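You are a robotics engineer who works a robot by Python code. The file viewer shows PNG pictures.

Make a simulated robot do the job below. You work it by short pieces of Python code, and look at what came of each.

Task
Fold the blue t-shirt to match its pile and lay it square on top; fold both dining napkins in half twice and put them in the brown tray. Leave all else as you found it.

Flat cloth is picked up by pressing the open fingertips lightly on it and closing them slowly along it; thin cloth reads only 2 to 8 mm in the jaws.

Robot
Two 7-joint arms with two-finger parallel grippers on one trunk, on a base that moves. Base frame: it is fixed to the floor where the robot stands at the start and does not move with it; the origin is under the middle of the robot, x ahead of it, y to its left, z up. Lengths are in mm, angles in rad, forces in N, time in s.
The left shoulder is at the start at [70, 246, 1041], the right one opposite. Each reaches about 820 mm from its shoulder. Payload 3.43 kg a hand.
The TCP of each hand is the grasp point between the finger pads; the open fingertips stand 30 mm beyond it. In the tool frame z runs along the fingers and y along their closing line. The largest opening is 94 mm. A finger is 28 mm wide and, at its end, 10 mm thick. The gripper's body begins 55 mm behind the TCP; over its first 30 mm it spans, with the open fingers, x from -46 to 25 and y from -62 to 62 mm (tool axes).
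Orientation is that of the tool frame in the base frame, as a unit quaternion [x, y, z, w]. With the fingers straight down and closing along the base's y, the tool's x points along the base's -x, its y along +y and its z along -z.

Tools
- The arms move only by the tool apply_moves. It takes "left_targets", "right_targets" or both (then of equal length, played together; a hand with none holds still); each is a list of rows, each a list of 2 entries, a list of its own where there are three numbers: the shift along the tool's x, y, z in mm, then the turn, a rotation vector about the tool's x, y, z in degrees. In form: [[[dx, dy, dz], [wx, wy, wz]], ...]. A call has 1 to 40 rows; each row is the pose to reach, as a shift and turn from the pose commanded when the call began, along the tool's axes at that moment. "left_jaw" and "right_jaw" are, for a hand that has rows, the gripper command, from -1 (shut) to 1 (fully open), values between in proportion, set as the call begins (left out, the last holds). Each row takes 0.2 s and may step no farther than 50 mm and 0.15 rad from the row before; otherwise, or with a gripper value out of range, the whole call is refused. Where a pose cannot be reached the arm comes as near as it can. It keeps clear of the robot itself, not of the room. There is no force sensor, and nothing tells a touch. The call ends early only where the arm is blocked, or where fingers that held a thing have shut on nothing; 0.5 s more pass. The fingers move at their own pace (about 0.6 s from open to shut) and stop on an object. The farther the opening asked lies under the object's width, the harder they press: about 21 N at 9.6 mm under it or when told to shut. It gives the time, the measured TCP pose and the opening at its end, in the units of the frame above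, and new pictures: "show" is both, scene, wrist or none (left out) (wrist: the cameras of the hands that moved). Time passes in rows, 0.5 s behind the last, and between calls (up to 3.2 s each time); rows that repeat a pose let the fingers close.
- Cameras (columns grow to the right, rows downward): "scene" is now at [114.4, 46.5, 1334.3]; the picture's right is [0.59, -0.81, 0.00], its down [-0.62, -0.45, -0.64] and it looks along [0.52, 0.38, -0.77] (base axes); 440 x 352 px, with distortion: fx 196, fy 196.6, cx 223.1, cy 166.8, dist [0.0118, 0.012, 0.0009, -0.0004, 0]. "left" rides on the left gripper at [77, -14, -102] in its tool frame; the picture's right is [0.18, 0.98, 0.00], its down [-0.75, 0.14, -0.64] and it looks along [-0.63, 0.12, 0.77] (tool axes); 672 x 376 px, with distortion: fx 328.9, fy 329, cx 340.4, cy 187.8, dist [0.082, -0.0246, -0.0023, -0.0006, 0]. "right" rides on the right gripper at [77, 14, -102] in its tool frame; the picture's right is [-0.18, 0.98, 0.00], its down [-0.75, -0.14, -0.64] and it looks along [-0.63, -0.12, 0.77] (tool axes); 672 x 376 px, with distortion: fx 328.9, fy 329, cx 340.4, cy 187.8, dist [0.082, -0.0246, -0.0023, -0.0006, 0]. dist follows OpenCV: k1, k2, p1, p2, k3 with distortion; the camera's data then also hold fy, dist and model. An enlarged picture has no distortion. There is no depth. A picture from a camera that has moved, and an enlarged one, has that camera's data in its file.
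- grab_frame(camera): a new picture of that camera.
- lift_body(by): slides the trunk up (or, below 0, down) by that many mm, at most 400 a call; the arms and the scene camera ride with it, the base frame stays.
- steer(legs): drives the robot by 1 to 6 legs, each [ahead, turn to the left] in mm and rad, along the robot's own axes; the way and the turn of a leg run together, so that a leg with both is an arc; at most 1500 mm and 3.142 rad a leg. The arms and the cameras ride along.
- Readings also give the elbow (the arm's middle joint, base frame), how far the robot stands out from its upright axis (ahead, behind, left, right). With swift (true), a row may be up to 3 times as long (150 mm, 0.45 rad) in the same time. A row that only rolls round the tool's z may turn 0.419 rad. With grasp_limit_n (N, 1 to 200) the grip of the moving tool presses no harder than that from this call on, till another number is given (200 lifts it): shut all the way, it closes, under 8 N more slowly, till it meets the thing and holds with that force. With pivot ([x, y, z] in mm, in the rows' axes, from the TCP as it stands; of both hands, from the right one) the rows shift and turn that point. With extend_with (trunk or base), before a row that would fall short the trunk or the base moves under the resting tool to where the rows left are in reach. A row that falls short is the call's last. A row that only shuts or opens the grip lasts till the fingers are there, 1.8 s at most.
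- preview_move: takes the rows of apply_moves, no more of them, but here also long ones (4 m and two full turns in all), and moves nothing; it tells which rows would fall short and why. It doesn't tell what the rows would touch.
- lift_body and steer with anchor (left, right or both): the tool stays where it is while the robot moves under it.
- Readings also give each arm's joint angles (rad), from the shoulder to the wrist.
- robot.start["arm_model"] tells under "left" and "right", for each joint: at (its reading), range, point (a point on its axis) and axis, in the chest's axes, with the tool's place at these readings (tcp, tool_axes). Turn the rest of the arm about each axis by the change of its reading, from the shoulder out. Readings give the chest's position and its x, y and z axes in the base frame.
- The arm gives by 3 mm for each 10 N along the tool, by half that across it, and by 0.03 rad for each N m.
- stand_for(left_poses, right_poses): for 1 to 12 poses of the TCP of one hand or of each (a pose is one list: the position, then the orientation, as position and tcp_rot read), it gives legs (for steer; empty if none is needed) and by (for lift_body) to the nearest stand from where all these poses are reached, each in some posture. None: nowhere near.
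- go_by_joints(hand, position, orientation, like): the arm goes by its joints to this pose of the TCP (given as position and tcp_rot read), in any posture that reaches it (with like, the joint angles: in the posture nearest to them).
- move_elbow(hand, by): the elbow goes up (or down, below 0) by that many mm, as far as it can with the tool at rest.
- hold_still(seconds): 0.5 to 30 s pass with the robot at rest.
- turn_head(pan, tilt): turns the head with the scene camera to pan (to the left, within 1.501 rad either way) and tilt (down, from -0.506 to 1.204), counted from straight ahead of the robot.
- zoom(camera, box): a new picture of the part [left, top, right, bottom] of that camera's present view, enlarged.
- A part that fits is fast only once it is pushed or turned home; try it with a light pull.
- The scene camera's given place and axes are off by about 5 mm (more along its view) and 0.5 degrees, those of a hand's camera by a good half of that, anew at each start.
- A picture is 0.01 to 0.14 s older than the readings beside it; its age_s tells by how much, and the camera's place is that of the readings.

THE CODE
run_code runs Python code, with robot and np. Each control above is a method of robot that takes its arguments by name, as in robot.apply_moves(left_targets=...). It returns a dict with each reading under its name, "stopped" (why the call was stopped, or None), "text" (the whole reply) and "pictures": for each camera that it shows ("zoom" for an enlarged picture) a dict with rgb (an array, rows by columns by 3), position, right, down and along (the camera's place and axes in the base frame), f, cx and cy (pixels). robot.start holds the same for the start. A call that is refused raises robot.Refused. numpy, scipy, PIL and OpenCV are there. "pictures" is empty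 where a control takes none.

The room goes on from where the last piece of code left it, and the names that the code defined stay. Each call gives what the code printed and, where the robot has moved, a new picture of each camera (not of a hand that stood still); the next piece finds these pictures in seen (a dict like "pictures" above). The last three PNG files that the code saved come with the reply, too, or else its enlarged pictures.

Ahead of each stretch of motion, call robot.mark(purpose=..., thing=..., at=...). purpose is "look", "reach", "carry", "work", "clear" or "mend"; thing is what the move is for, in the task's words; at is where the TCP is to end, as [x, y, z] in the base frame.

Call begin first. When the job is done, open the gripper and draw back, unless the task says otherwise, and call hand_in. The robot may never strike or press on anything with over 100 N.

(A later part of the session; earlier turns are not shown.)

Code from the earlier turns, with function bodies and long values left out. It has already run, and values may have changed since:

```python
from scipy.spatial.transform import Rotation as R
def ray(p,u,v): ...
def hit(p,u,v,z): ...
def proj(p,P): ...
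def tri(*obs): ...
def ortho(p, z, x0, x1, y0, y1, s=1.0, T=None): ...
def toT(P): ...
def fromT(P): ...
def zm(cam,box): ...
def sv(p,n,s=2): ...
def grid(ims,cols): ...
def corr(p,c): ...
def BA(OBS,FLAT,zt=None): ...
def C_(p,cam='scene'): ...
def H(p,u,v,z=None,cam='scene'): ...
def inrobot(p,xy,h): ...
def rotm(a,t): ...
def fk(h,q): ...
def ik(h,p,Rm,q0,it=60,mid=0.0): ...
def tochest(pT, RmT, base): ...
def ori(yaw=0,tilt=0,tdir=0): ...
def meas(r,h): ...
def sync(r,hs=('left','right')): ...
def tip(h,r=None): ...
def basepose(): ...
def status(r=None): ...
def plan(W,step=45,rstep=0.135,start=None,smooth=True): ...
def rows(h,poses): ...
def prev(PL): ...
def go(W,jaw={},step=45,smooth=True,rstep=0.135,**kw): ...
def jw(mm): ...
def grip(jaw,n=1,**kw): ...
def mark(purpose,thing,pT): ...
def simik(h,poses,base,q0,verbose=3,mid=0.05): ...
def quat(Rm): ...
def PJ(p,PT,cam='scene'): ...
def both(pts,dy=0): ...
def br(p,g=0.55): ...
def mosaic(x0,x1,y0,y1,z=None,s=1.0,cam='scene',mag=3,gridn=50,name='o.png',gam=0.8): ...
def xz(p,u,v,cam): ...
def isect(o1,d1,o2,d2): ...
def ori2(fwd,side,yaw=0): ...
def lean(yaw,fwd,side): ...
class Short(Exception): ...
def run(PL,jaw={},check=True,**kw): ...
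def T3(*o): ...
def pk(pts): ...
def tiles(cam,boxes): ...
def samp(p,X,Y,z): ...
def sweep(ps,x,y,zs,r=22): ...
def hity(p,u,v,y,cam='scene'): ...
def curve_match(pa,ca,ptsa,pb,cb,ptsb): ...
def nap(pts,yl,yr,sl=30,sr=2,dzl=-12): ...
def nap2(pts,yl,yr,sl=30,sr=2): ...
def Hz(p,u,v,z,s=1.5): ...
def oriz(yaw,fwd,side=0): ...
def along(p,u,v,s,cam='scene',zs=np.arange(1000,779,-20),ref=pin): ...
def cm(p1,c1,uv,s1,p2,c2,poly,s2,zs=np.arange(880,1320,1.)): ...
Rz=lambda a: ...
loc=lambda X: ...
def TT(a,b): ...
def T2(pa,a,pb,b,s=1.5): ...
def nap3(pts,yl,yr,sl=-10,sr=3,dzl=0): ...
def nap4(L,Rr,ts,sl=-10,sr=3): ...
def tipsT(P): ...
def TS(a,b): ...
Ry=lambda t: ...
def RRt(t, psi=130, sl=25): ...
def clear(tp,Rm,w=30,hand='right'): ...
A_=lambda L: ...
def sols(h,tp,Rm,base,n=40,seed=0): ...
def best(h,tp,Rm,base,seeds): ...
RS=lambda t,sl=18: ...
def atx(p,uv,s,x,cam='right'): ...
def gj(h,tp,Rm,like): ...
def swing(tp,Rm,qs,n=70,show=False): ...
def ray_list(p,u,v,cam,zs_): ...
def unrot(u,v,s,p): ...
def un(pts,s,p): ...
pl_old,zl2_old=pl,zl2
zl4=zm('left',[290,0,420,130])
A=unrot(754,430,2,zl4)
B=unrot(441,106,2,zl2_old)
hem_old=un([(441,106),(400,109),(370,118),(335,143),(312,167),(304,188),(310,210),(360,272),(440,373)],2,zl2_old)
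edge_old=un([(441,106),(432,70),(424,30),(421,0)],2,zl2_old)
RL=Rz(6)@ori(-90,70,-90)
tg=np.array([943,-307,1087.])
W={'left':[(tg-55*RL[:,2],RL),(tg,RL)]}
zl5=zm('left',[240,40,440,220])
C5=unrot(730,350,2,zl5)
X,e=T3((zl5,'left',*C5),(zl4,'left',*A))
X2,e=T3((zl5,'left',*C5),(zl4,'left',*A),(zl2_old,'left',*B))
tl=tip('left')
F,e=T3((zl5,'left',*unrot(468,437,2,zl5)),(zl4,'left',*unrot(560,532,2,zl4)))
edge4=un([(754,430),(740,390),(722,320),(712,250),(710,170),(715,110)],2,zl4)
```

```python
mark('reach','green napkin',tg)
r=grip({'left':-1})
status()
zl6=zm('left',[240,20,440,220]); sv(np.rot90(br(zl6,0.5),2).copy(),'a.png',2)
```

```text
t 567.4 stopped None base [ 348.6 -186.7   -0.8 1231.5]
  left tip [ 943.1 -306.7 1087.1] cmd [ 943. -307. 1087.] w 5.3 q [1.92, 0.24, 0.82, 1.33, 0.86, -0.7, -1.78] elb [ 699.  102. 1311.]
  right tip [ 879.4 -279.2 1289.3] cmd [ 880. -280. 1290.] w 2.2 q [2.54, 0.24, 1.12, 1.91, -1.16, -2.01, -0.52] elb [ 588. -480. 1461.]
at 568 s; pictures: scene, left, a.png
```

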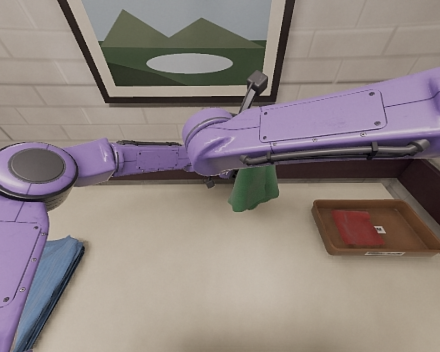

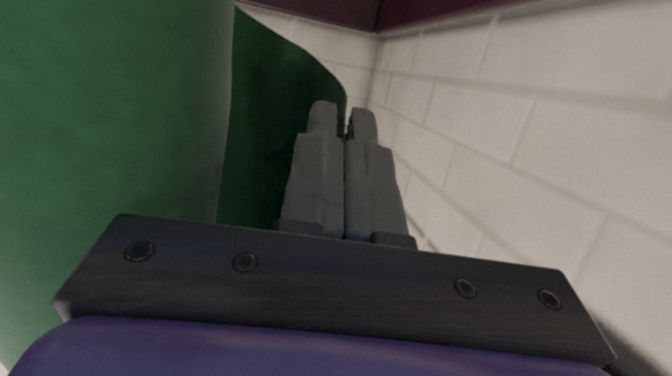

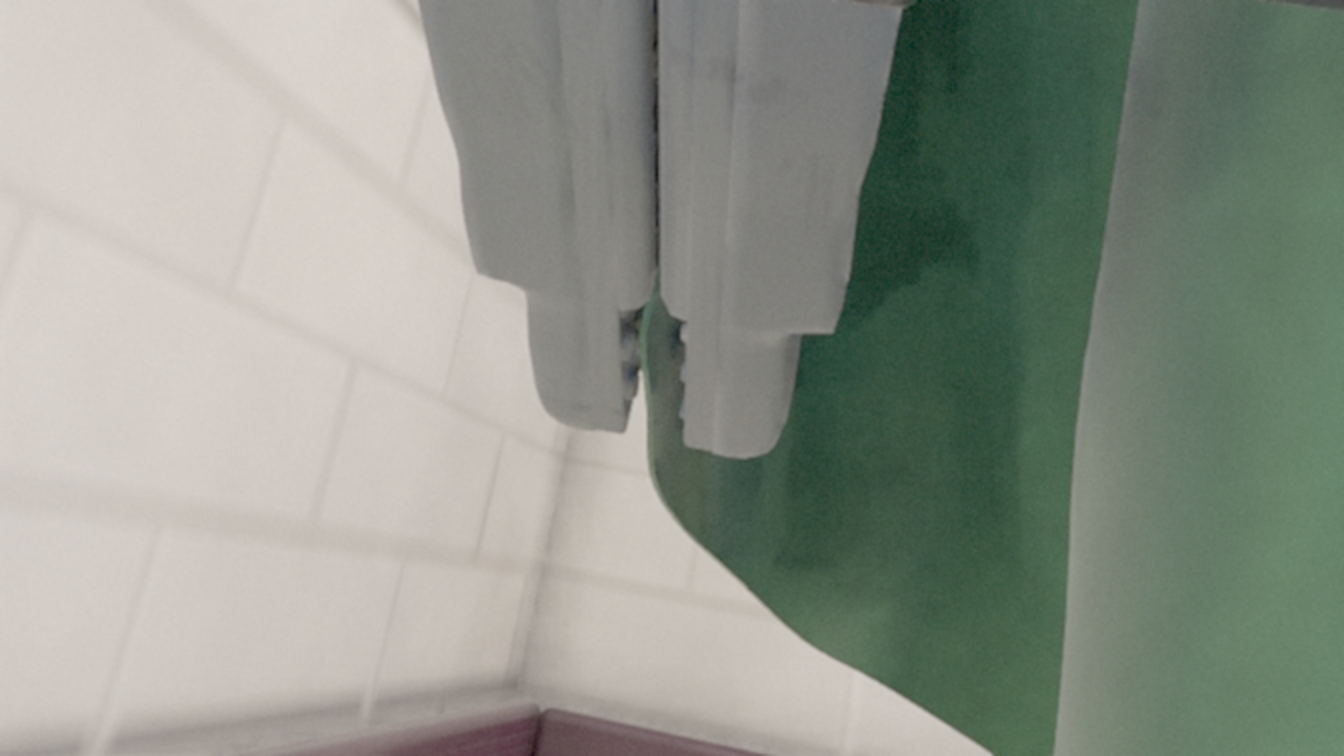

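```python
from scipy.spatial.transform import Slerp
def sl_(A_,B_,f): return Slerp([0,1],R.from_matrix([A_,B_]))(f).as_matrix()
R0=Rz(60)@ori(90,68,-90); R1=RRt(0,130,25)
L1=ori(-90,8,90); print(np.round(L1,2)); print(np.round(R1,2))
W={'left':[((925,-205,1108),sl_(RL,L1,0.25)),((860,-100,1135),sl_(RL,L1,0.62)),((756,-42,1120),L1)],
   'right':[((868,-290,1270),sl_(R0,R1,0.3)),((825,-290,1205),sl_(R0,R1,0.68)),((756,-275,1120),R1)]}
PL=plan(W,step=40); print(prev(PL)['text'])
print(type(PL), PL.keys() if isinstance(PL,dict) else len(PL))
for a,b in zip(PL['left'],PL['right']): print(np.round(a[0]),np.round(b[0]),round(np.linalg.norm(a[0]-b[0])),np.round(b[1][:,2],2))
```

```text
[[-0.   1.   0. ]
 [ 1.   0.   0.1]
 [ 0.1  0.  -1. ]]
[[ 0.8  0.6  0. ]
 [ 0.6 -0.7  0.4]
 [ 0.3 -0.3 -0.9]]
13 rows: every row is in reach
every row is in reach
<class 'dict'> dict_keys(['left', 'right'])
[ 938. -252. 1105.] [ 854. -272. 1301.] 214 [ 0.8 -0.4 -0.4]
[ 934. -227. 1113.] [ 851. -278. 1298.] 209 [ 0.8 -0.3 -0.5]
[ 929. -202. 1120.] [ 848. -283. 1294.] 208 [ 0.8 -0.2 -0.6]
[ 922. -180. 1128.] [ 845. -287. 1288.] 208 [ 0.8 -0.1 -0.6]
[ 914. -158. 1137.] [ 840. -289. 1281.] 208 [ 0.7 -0.  -0.7]
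[ 902. -138. 1146.] [ 834. -292. 1270.] 209 [ 0.7  0.1 -0.8]
[ 889. -119. 1154.] [ 827. -294. 1258.] 213 [ 0.6  0.1 -0.8]
[ 873. -102. 1160.] [ 819. -296. 1243.] 219 [ 0.5  0.2 -0.8]
[ 856.  -87. 1163.] [ 810. -298. 1228.] 226 [ 0.4  0.3 -0.9]
[ 836.  -74. 1163.] [ 800. -298. 1211.] 232 [ 0.3  0.3 -0.9]
[ 812.  -63. 1161.] [ 787. -296. 1192.] 236 [ 0.2  0.4 -0.9]
[ 785.  -54. 1157.] [ 772. -292. 1170.] 239 [ 0.1  0.4 -0.9]
[ 756.  -46. 1150.] [ 756. -288. 1147.] 242 [-0.   0.4 -0.9]
at 571 s; pictures: scene
```

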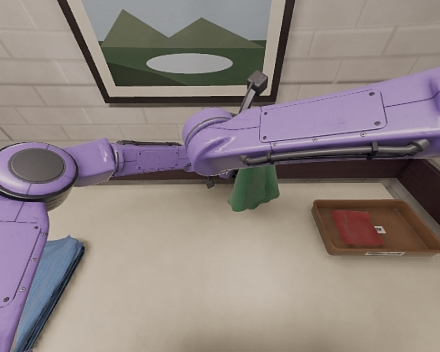

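```python
mark('work','green napkin',(756,-42,1120))
r=go(W,step=40)
robot.hold_still(seconds=1.0)
status()
ps=robot.grab_frame(camera='scene')['pictures']['scene']
zs=zm('scene',[120,110,330,280]); sv(br(zs,0.7),'a.png',2.4)
```

```text
t 574.1 stopped None base [ 349.  -186.6   -0.8 1230.8]
  left tip [ 756.2  -41.2 1119.8] cmd [ 756.  -42. 1120.] w 5.0 q [2.96, 0.06, 0.41, 2.06, 0.03, -1.19, -0.66] elb [ 502.   63. 1511.]
  right tip [ 755.3 -275.3 1119.9] cmd [ 756. -275. 1120.] w 2.5 q [1.89, 0.97, 1.51, 2.12, -0.7, -1.49, -2.28] elb [ 591. -659. 1288.]
at 575 s; pictures: scene, right, left, a.png
```

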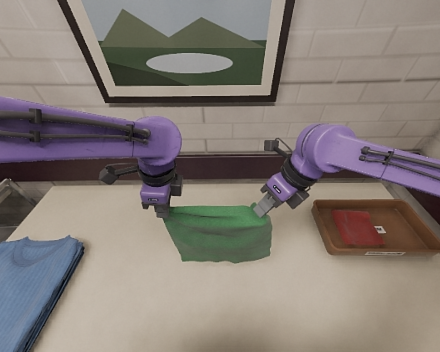

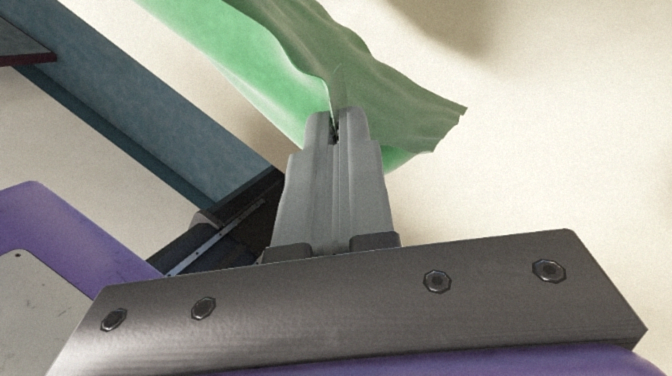

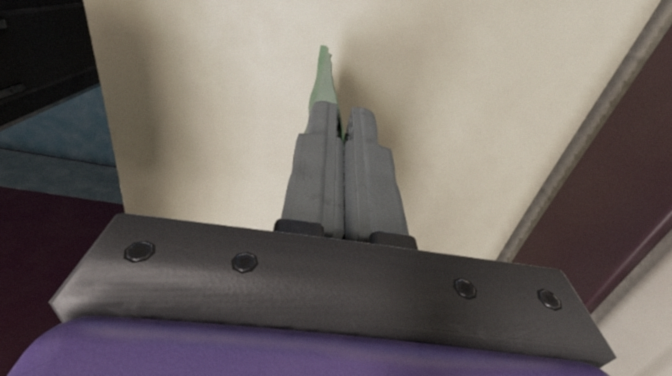

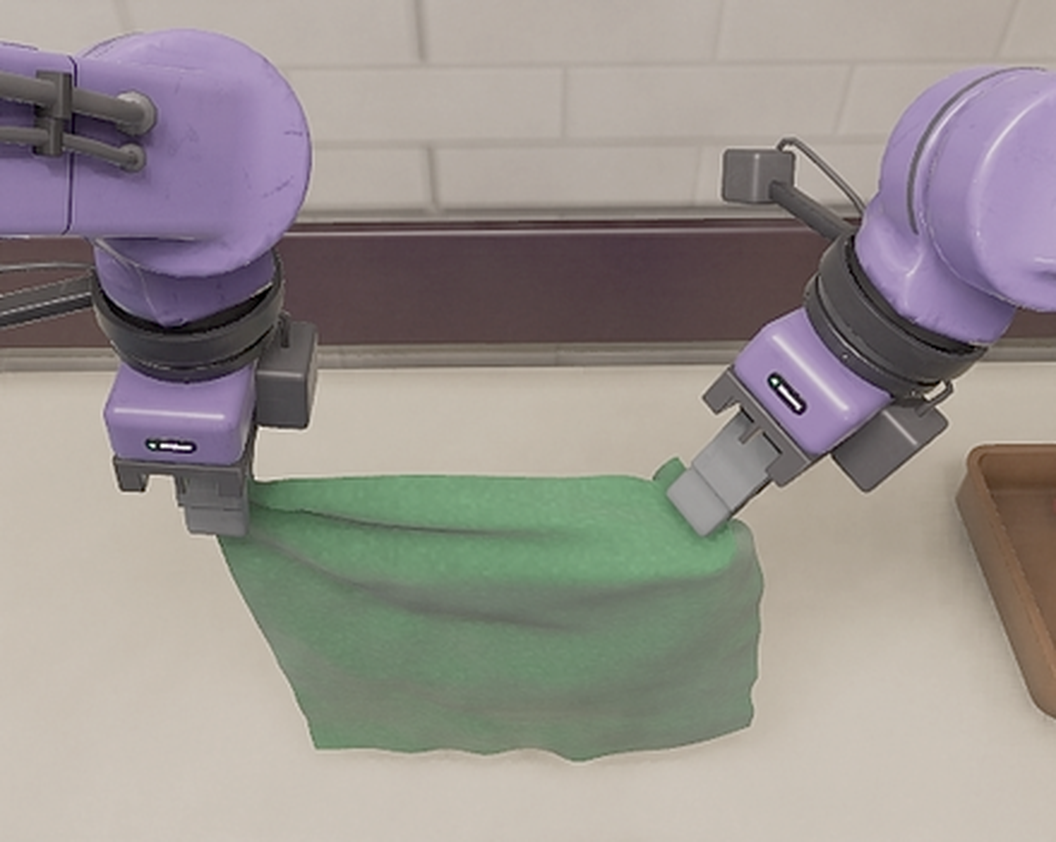

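```python
pl=robot.grab_frame(camera='left')['pictures']['left']; pr=robot.grab_frame(camera='right')['pictures']['right']
zr=zm('right',[200,0,500,180]); sv(br(zr,1.3),'a.png',2)
zs2=zm('scene',[232,185,284,230]); sv(br(zs2,0.8),'b.png',2.2)
print('BL',T3((zs,'scene',315/2.4,748/2.4),(pl,'left',323,45)))
print('BR',T3((zs,'scene',751/2.4,725/2.4),(pr,'right',467,107)))
for uv in [(255,482),(350,477),(450,476),(550,475),(640,477),(660,482),(680,460)]:
    a=H(zs,uv[0]/2.4,uv[1]/2.4,1000);b=H(zs,uv[0]/2.4,uv[1]/2.4,1100); print(uv,np.round(a+(b-a)*(756-a[0])/(b[0]-a[0])))
```

```text
BL (array([743. , -50.1, 857.3]), [0.3, 0.3])
BR (array([ 744.9, -339. ,  878.1]), [0.8, 0.8])
(255, 482) [ 756.  -62. 1144.]
(350, 477) [ 756. -107. 1147.]
(450, 476) [ 756. -155. 1147.]
(550, 475) [ 756. -203. 1146.]
(640, 477) [ 756. -246. 1144.]
(660, 482) [ 756. -256. 1139.]
(680, 460) [ 756. -264. 1157.]
at 579 s; pictures: a.png, b.png
```

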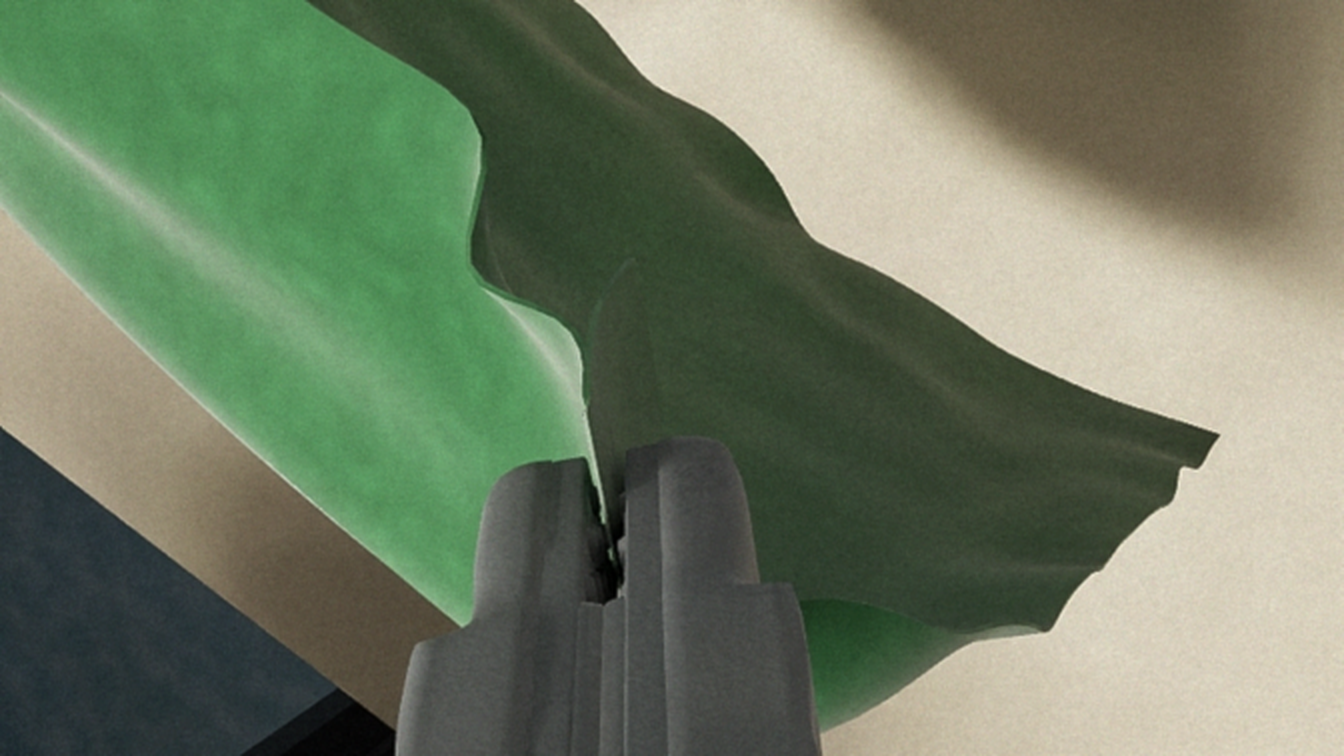

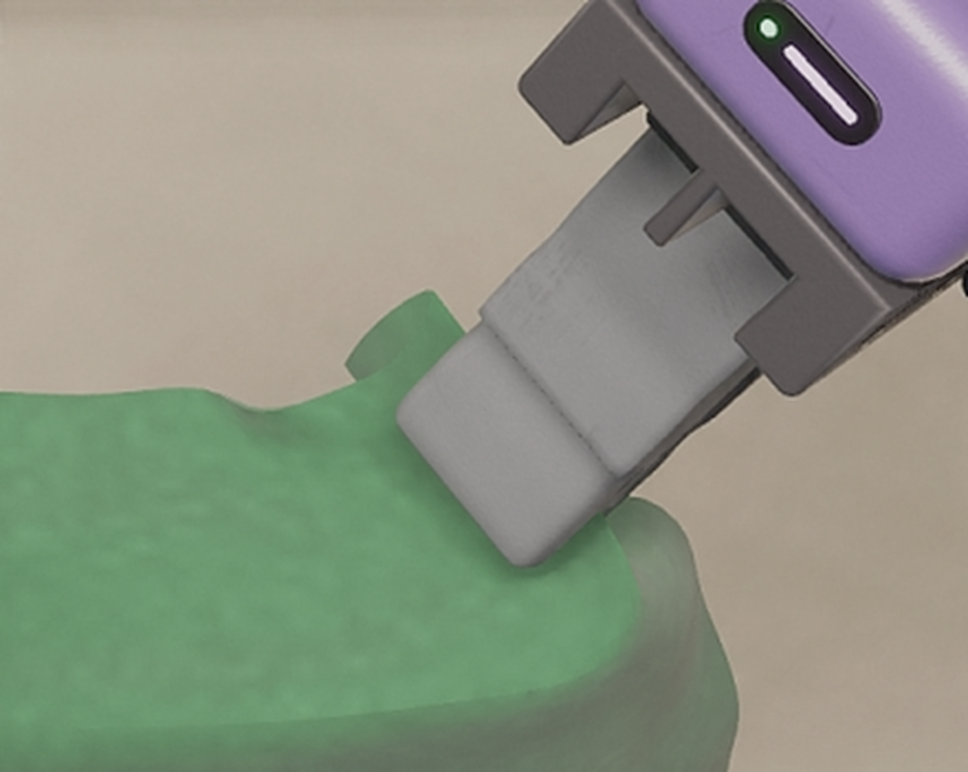

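```python
LT=lambda t,sl=6:Ry(t)@ori(-90,sl,90)
W={'left':[((750,-22,1062),LT(0)),((836,-20,1003),LT(4)),((930,-20,908),LT(10))],
   'right':[((750,-266,1043),RRt(0,130,25)),((836,-264,990),RRt(4,130,25)),((930,-264,900),RRt(10,130,25))]}
PL=plan(W,step=30); print(prev(PL)['text'])
mark('work','green napkin',(930,-20,908))
r=go(W,step=30)
status()
ps=robot.grab_frame(camera='scene')['pictures']['scene']
zs=zm('scene',[140,160,300,290]); sv(br(zs,0.7),'a.png',2.6)
```

```text
11 rows: every row is in reach
every row is in reach
t 586.2 stopped None base [ 348.4 -187.    -0.8 1232.1]
  left tip [929.8 -19.7 908. ] cmd [930. -20. 908.] w 5.6 q [2.17, -0.08, 0.18, 1.53, -0.31, -0.62, -0.83] elb [ 676.   25. 1371.]
  right tip [ 928.8 -265.   899.3] cmd [ 930. -264.  900.] w 2.5 q [1.39, 0.62, 1.43, 1.46, -1.2, -1.04, -2.84] elb [ 661. -582. 1183.]
at 586 s; pictures: scene, right, left, a.png
```

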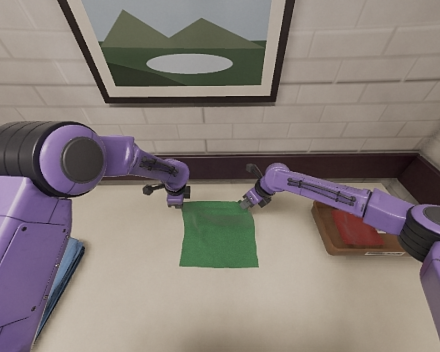

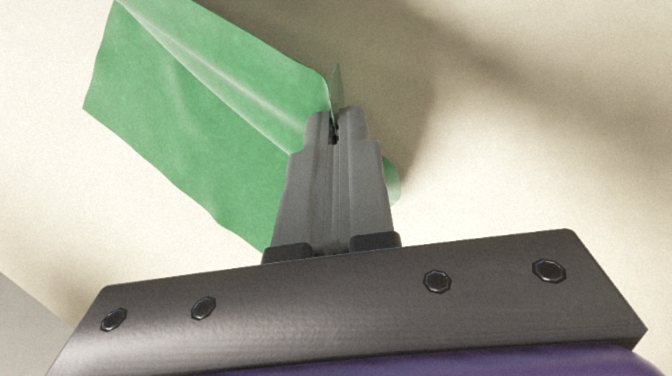

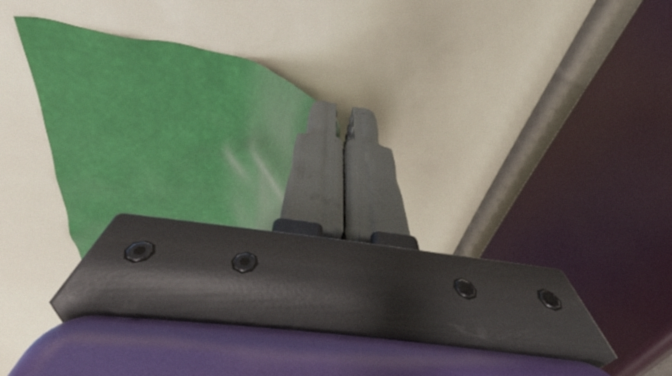

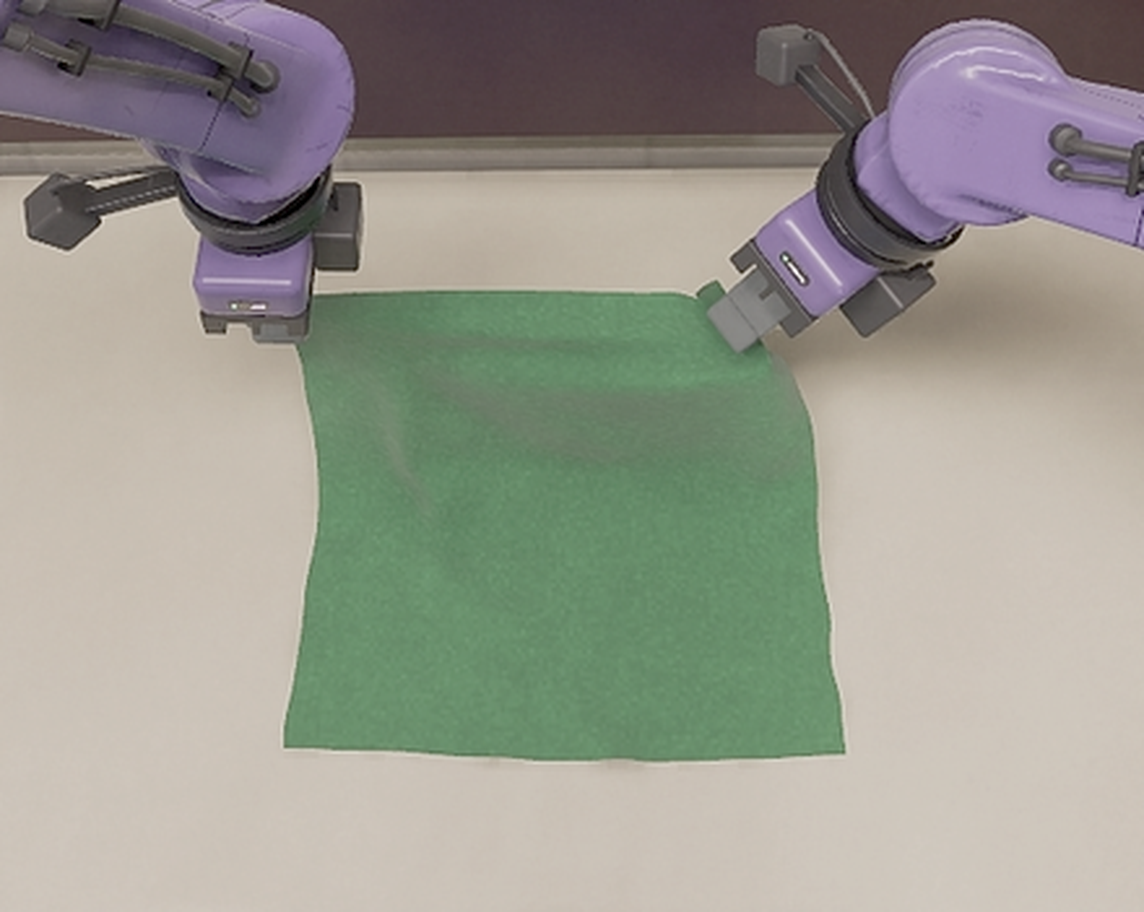

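```python
pl=robot.grab_frame(camera='left')['pictures']['left']; pr=robot.grab_frame(camera='right')['pictures']['right']
for n,uv in [('BL',(284,747)),('BM',(560,760)),('BR',(846,753)),('L1',(305,600)),('L2',(318,520)),('L3',(318,460)),('R1',(830,620)),('R2',(818,540)),('R3',(817,480))]:
    print(n,Hz(zs,*uv,783,2.6))
print('BL tri',T3((zs,'scene',284/2.6,747/2.6),(pl,'left',14,16)), H(pl,14,16,783,'left'))
print('BL right cam',H(pr,83,107,783,'right'))
for uv in [(100,32),(180,43),(230,55),(255,60)]: print(np.round(H(pl,*uv,783,'left')))
# held corner and top edge at the right pinch
zs2=zm('scene',[228,186,272,222]); sv(br(zs2,0.8),'a.png',2)
zr=zm('right',[270,30,430,230]); sv(br(zr,1.3),'b.png',1.6)
```

```text
BL [753. -26. 783.]
BM [ 745. -169.  783.]
BR [ 746. -315.  783.]
L1 [831. -27. 783.]
L2 [878. -28. 783.]
L3 [917. -23. 783.]
R1 [ 815. -316.  783.]
R2 [ 861. -316.  783.]
R3 [ 899. -320.  783.]
BL tri (array([754. , -25.8, 781. ]), [0.3, 0.3]) [754.9 -25.  783. ]
BL right cam [752.4 -25.7 783. ]
[797. -26. 783.]
[842. -24. 783.]
[874. -27. 783.]
[891. -27. 783.]
at 590 s; pictures: a.png, b.png
```

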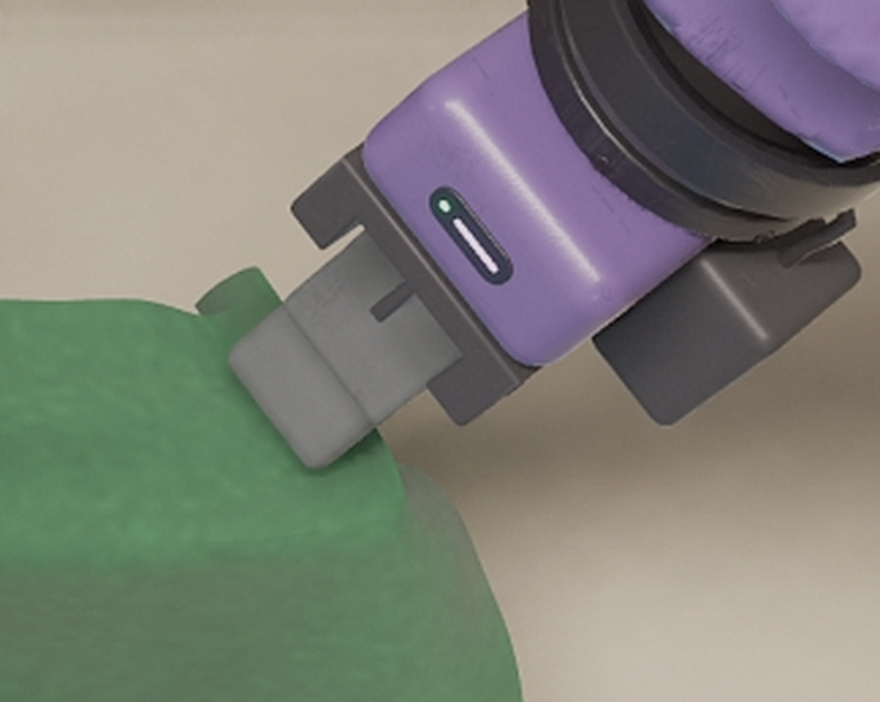

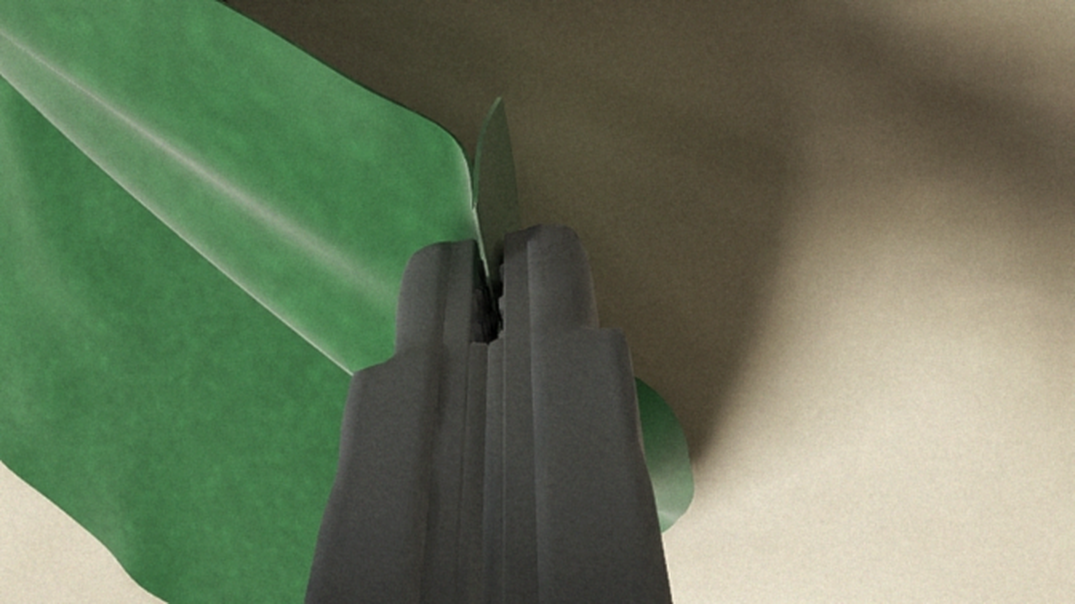

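```python
W={'left':[((904,-26,899),LT(20)),((845,-33,851),LT(40)),((775,-36,811),LT(56))],
   'right':[((900,-270,892),RRt(20,130,25)),((838,-277,848),RRt(40,130,25)),((768,-280,811),RRt(56,130,25))]}
PL=plan(W,step=25); print(prev(PL)['text'])
for h in ['left','right']:
    Rm=W[h][-1][1]; p=np.array(W[h][-1][0],float)
    pts=[p+Rm@np.array([x,y,z]) for x in(-46,25) for y in(-62,62) for z in(-85,-115)]+[p+Rm@np.array([x,y,0]) for x in(-14,14) for y in(-23,23)]
    print(h,round(min(q[2] for q in pts)))
mark('work','green napkin',(775,-36,811))
r=go(W,step=25)
status()
ps=robot.grab_frame(camera='scene')['pictures']['scene']
zs=zm('scene',[150,200,290,300]); sv(br(zs,0.7),'a.png',2.6)
```

```text
9 rows: right hand would fall short: row 8, 9 (row 8: joint 3, 5, 7 at its end (1 is at the shoulder); short by 5.0 mm and 0.017 rad; another posture of the arm reaches the last pose; with extend_with the robot looks for a place from which the rows are in reach)
right hand would fall short: row 8, 9 (row 8: joint 3, 5, 7 at its end (1 is at the shoulder); short by 5.0 mm and 0.017 rad; another posture of the arm reaches the last pose; with extend_with the robot looks for a place from which the rows are in reach)
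left 791
right 792
Traceback (most recent call last):
  File "code252", line 9, in <module>
    r=go(W,step=25)
Short: preview (9 rows): right hand would fall short: row 8, 9 (row 8: joint 3, 5, 7 at its end (1 is at the shoulder); short by 5.0 mm and 0.017 rad; another posture of the arm reaches the last pose; with extend_with the robot looks for a place from which the rows are in reach)
at 593 s; pictures: scene
```

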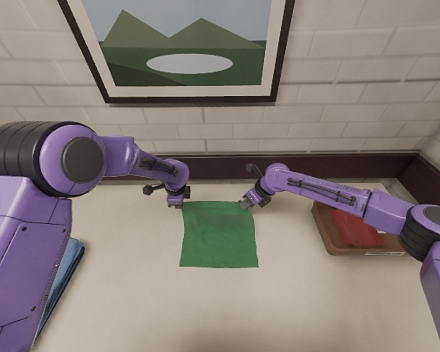

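```python
def low(Rm,p,op=23):
    p=np.array(p,float)
    pts=[p+Rm@np.array([x,y,z]) for x in(-46,25) for y in(-62,62) for z in(-85,-115)]+[p+Rm@np.array([x,y,0]) for x in(-14,14) for y in(-op,op)]
    return round(min(q[2] for q in pts))
import io,contextlib
for psi,sl,fw in [(122,25,56),(115,25,56),(130,18,56),(122,18,56),(122,32,56),(115,32,56),(122,25,50),(110,25,56)]:
    Wr=[((900,-270,892),RRt(20,130+(psi-130)/3,25+(sl-25)/3)),((838,-277,848),RRt(40,130+(psi-130)*2/3,25+(sl-25)*2/3)),((768,-280,811),RRt(fw,psi,sl))]
    with contextlib.redirect_stdout(io.StringIO()): t_=prev(plan({'left':W['left'],'right':Wr},step=25))['text']
    print(psi,sl,fw,low(Wr[-1][1],Wr[-1][0]),np.round(Wr[-1][1][:,0],2),t_[:140])
```

```text
122 25 56 794 [0.3 0.5 0.8] right hand would fall short: row 8, 9 (row 8: joint 3, 5 at its end (1 is at the shoulder); short by 5.0 mm and 0.017 rad; another posture o
115 25 56 796 [0.4 0.4 0.8] right hand would fall short: row 8, 9 (row 8: joint 3, 5 at its end (1 is at the shoulder); short by 5.0 mm and 0.017 rad; another posture o
130 18 56 791 [0.3 0.6 0.8] right hand would fall short: row 7, 8, 9 (row 7: joint 5 at its end (1 is at the shoulder); short by 9.0 mm and 0.035 rad; another posture o
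122 18 56 793 [0.3 0.5 0.8] right hand would fall short: row 7, 8, 9 (row 7: joint 5 at its end (1 is at the shoulder); short by 9.0 mm and 0.035 rad; another posture o
122 32 56 795 [0.2 0.5 0.9] right hand would fall short: row 9 (row 9: joint 3, 5, 7 at its end (1 is at the shoulder); short by 5.0 mm and 0.017 rad; another posture o
115 32 56 797 [0.3 0.4 0.9] right hand would fall short: row 9 (row 9: joint 3, 5 at its end (1 is at the shoulder); short by 5.0 mm and 0.017 rad; another posture of t
122 25 50 796 [0.4 0.5 0.8] right hand would fall short: row 9 (row 9: joint 3, 5 at its end (1 is at the shoulder); short by 9.0 mm and 0.017 rad; another posture of t
110 25 56 798 [0.4 0.3 0.9] right hand would fall short: row 8, 9 (row 8: joint 3, 5 at its end (1 is at the shoulder); short by 5.0 mm and 0.017 rad; another posture o
at 597 s; pictures: scene
```

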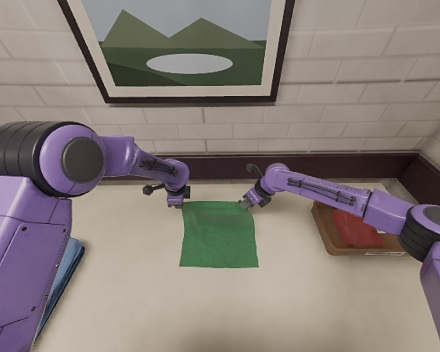

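```python
def tst(psi,sl,fw):
    Re=RRt(fw,psi,sl); pe=np.array([768,-280,811.])
    Wr=[((900,-270,892),RRt(18,130+(psi-130)/2,25+(sl-25)/2)),((838,-277,848),RRt(38,psi,sl)),(pe,Re),(pe+[-12,-9,10],Re),(pe+[-26,-22,30],RRt(fw-6,psi,sl))]
    Wl=W['left']+[((761,-36,820),LT(56)),((743,-36,838),LT(50))]
    with contextlib.redirect_stdout(io.StringIO()): t_=prev(plan({'left':Wl,'right':Wr},step=25))['text']
    print(psi,sl,fw,low(Re,pe),np.round(Re[:,0],2),np.round(Re[:,2],2),t_[:120])
for a in [(120,38,56),(120,42,56),(115,38,52),(122,45,58)]: tst(*a)
```

```text
120 38 56 796 [0.2 0.4 0.9] [ 0.7  0.6 -0.4] every row is in reach
120 42 56 796 [0.2 0.4 0.9] [ 0.6  0.7 -0.4] every row is in reach
115 38 52 799 [0.3 0.3 0.9] [ 0.6  0.6 -0.5] every row is in reach
122 45 58 792 [0.1 0.4 0.9] [ 0.6  0.7 -0.4] every row is in reach
at 601 s; pictures: scene
```

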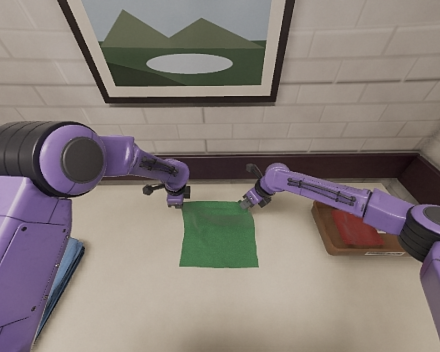

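```python
Re=RRt(56,120,38)
W={'left':[((904,-26,899),LT(20)),((846,-33,851),LT(40)),((778,-36,810),LT(56))],
   'right':[((901,-269,892),RRt(18,125,31)),((842,-275,848),RRt(38,120,38)),((780,-277,808),Re)]}
mark('work','green napkin',(778,-36,810))
r=go(W,step=25)
status()
ps=robot.grab_frame(camera='scene')['pictures']['scene']
zs=zm('scene',[150,200,290,300]); sv(br(zs,0.7),'a.png',2.6)
```

```text
t 604.0 stopped None base [ 348.6 -187.1   -0.8 1231.2]
  left tip [778.3 -35.9 809.3] cmd [778. -36. 810.] w 5.6 q [1.68, -0.07, 0.32, 2.09, -2.22, -1.76, 1.86] elb [ 711.   25. 1235.]
  right tip [ 779.3 -278.8  808. ] cmd [ 780. -277.  808.] w 2.2 q [-0.12, 0.83, 2.4, 1.98, -2.86, -0.24, -2.91] elb [ 409. -634. 1020.]
at 604 s; pictures: scene, right, left, a.png
```

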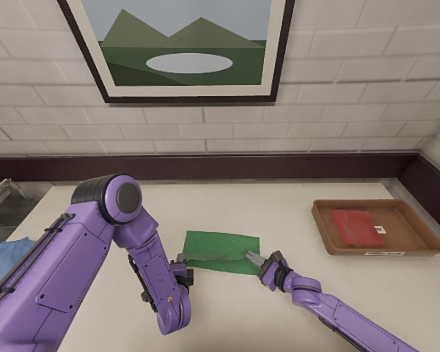

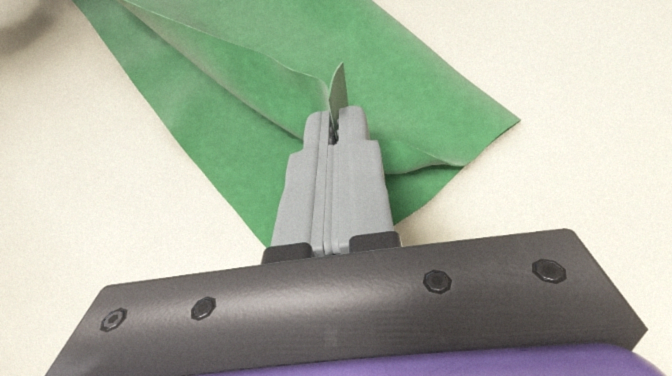

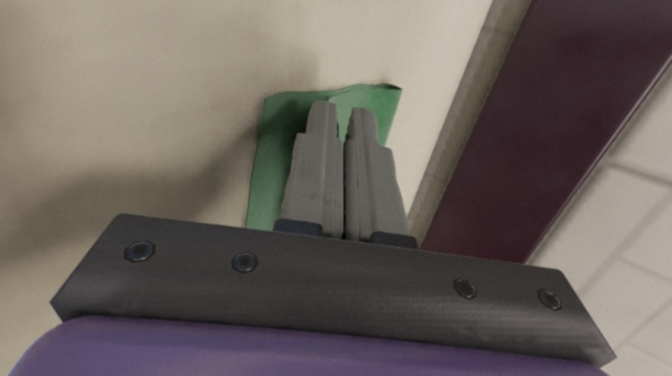

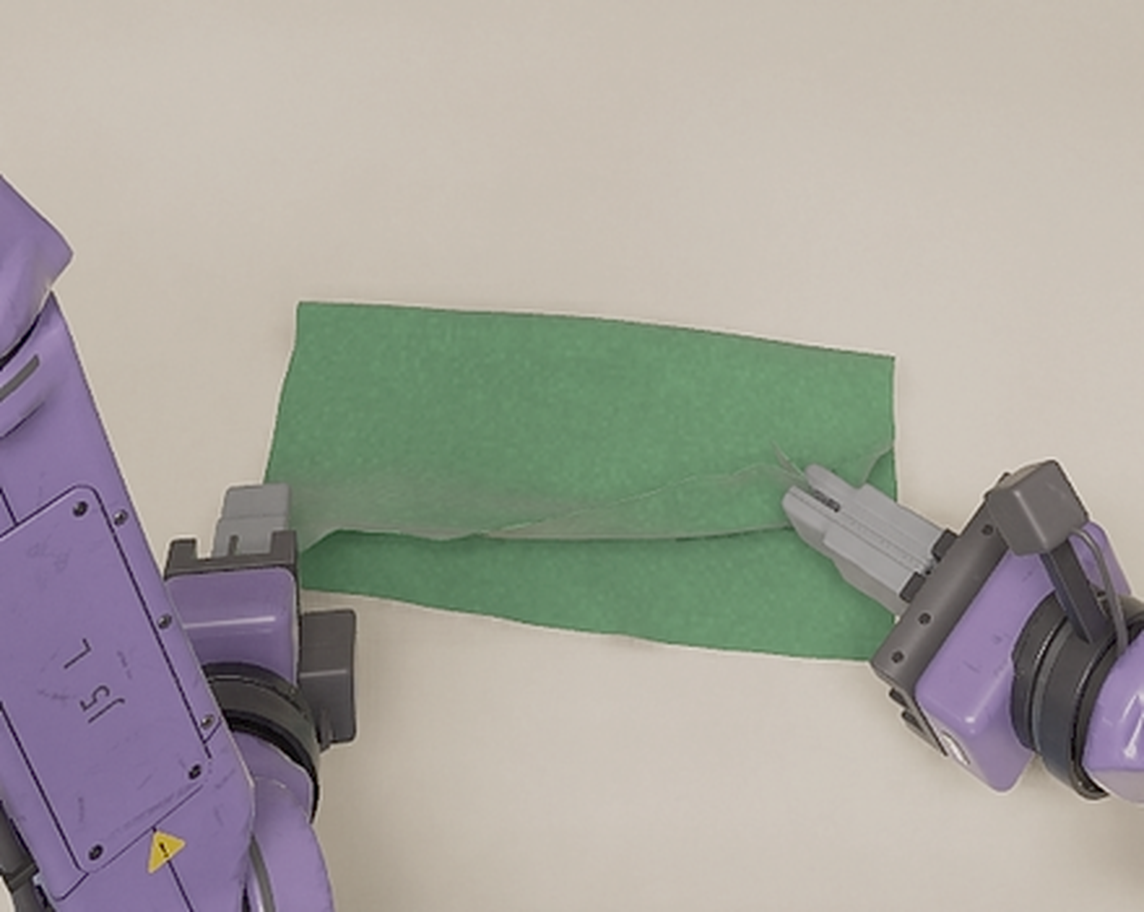

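```python
pl=robot.grab_frame(camera='left')['pictures']['left']; pr=robot.grab_frame(camera='right')['pictures']['right']
for n,uv,z in [('FL',(299,302),788),('FM',(600,318),788),('FR',(895,357),788),('B1',(305,590),783),('B2',(500,620),783),('B3',(700,648),783),('B4',(868,660),783),('R',(895,640),783),('Rt',(893,447),787)]:
    print(n,Hz(zs,*uv,z,2.6))
print('left cam BL',np.round(H(pl,264,97,783,'left')),'FL',np.round(H(pl,402,88,788,'left')))
print('right cam FR',np.round(H(pr,520,121,787,'right')),[np.round(H(pr,u,v,783,'right')) for u,v in [(265,245),(200,175),(130,80),(397,222),(466,166)]])
zr=zm('right',[150,0,560,250]); sv(br(zr,1.2),'a.png',2)
zs2=zm('scene',[225,228,280,282]); sv(br(zs2,0.8),'b.png',2.4)
```

```text
FL [889. -38. 788.]
FM [ 877. -189.  788.]
FR [ 855. -333.  788.]
B1 [753. -56. 783.]
B2 [ 739. -143.  783.]
B3 [ 726. -230.  783.]
B4 [ 720. -302.  783.]
R [ 728. -315.  783.]
Rt [ 811. -326.  787.]
left cam BL [757. -24. 783.] FL [903. -42. 788.]
right cam FR [ 851. -335.  787.] [array([ 720., -281.,  783.]), array([ 723., -228.,  783.]), array([ 736., -148.,  783.]), array([ 770., -321.,  783.]), array([ 815., -329.,  783.])]
at 608 s; pictures: a.png, b.png
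```

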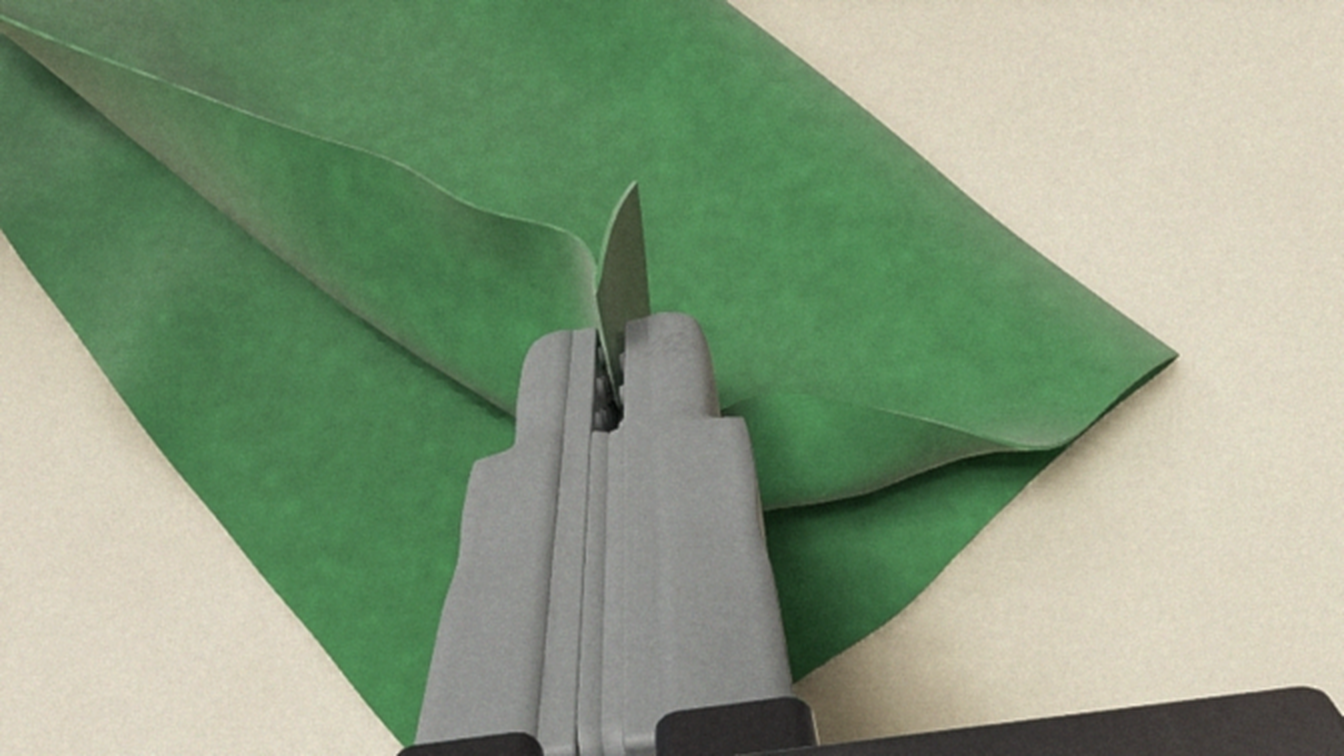

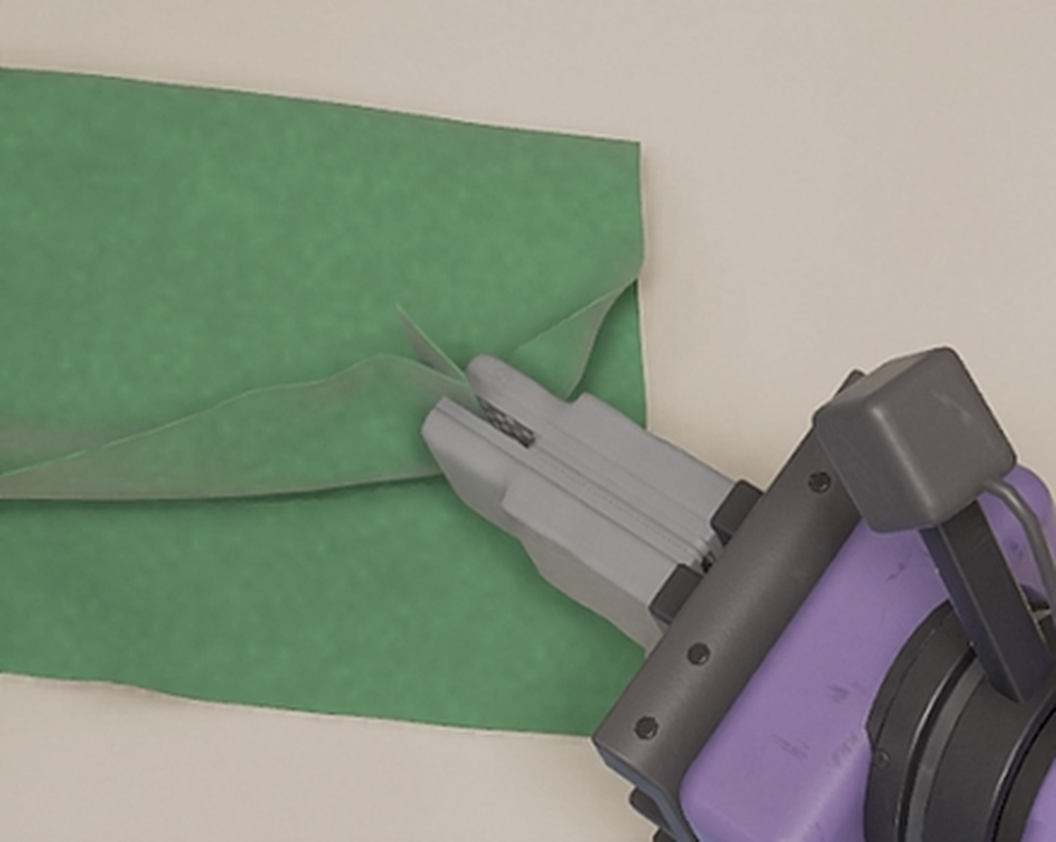

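```python
def tst2(psi,sl,fw,z):
    Re=RRt(fw,psi,sl); pe=np.array([754,-274,z])
    Wr=[(pe,Re),(pe+[-20,0,4],Re),(pe+[-38,-8,24],Re)]
    with contextlib.redirect_stdout(io.StringIO()): t_=prev(plan({'right':Wr},step=20))['text']
    print(psi,sl,fw,low(Re,pe),np.round(Re[:,0],2),np.round(Re[:,2],2),t_[:150])
for a in [(120,38,56,808),(126,42,64,814),(120,44,68,816),(128,48,70,822)]: tst2(*a)
print([j['range'] for j in robot.start['arm_model']['right']['joints']] if 'joints' in robot.start['arm_model']['right'] else robot.start['arm_model']['right'].keys())
```

```text
120 38 56 793 [0.2 0.4 0.9] [ 0.7  0.6 -0.4] right hand would fall short: row 3, 4 (row 3: joint 3, 5, 7 at its end (1 is at the shoulder); short by 10.0 mm and 0.017 rad; another posture of the 
126 42 64 782 [0.  0.4 0.9] [ 0.7  0.7 -0.3] right hand would fall short: row 1, 2, 3, 4, 5 (row 1: joint 5, 7 at its end (1 is at the shoulder); short by 6.0 mm and 0.052 rad; another posture of
120 44 68 781 [0.  0.4 0.9] [ 0.7  0.7 -0.3] right hand would fall short: row 1, 2, 3, 4, 5 (row 1: joint 5, 7 at its end (1 is at the shoulder); short by 6.0 mm and 0.052 rad; another posture of
128 48 70 777 [-0.2  0.4  0.9] [ 0.6  0.7 -0.2] right hand would fall short: row 2, 3, 4, 5, 6 (row 2: joint 5, 7 at its end (1 is at the shoulder); short by 10.0 mm and 0.157 rad; another posture o
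dict_keys(['at', 'range', 'point', 'axis', 'slides', 'tcp', 'tool_axes'])
at 612 s; pictures: scene
```

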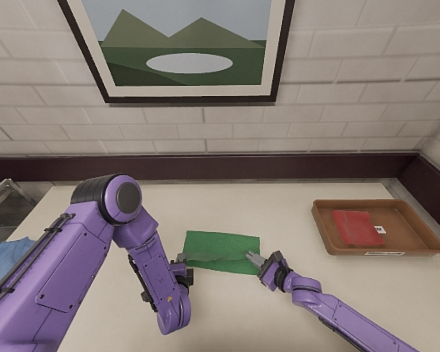

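```python
print(robot.start['arm_model']['right']['range'])
def tst3(R1_,R2_,R3_):
    pe=np.array([754,-274,808.])
    Wr=[(pe,R1_),(pe+[-20,0,4],R2_),(pe+[-38,-8,24],R3_),(pe+[-30,-50,90],RRt(25,105,36))]
    with contextlib.redirect_stdout(io.StringIO()): t_=prev(plan({'right':Wr},step=20))['text']
    print(low(R1_,pe),np.round(R1_[:,0],2),np.round(R1_[:,2],2),t_[:150])
tst3(RRt(56,120,40),RRt(52,117,42),RRt(44,112,42))
tst3(RRt(56,120,44),RRt(53,117,46),RRt(46,112,46))
```

```text
[[-1.15192, 2.96706], [-0.40143, 2.56563], [-2.56563, 2.56563], [0.03491, 2.51327], [-2.86234, 2.86234], [-2.86234, 2.86234], [-3.00197, 3.00197]]
793 [0.2 0.4 0.9] [ 0.6  0.6 -0.4] every row is in reach
793 [0.2 0.4 0.9] [ 0.6  0.7 -0.4] every row is in reach
at 615 s; pictures: scene
```

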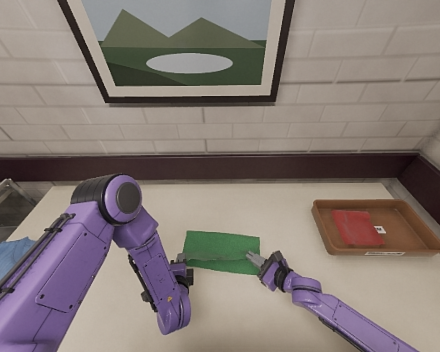

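```python
mark('work','green napkin',(751,-274,808))
r=go({'right':[((751,-274,808),RRt(56,120,40))]},step=15)
status()
zs=zm('scene',[150,200,290,300]); sv(br(zs,0.7),'a.png',2.6)
zr=zm('right',[150,0,560,250]); sv(br(zr,1.2),'b.png',2)
```

```text
t 617.0 stopped None base [ 348.6 -187.1   -0.8 1231.1]
  left tip [778.7 -35.7 809.4] cmd [778. -36. 810.] w 5.6 q [1.68, -0.07, 0.32, 2.09, -2.22, -1.75, 1.86] elb [ 712.   25. 1236.]
  right tip [ 749.1 -276.1  807.9] cmd [ 751. -274.  808.] w 2.2 q [-0.22, 0.85, 2.43, 2.03, -2.88, -0.19, -2.95] elb [ 389. -639. 1026.]
at 617 s; pictures: scene, right, a.png, b.png
```

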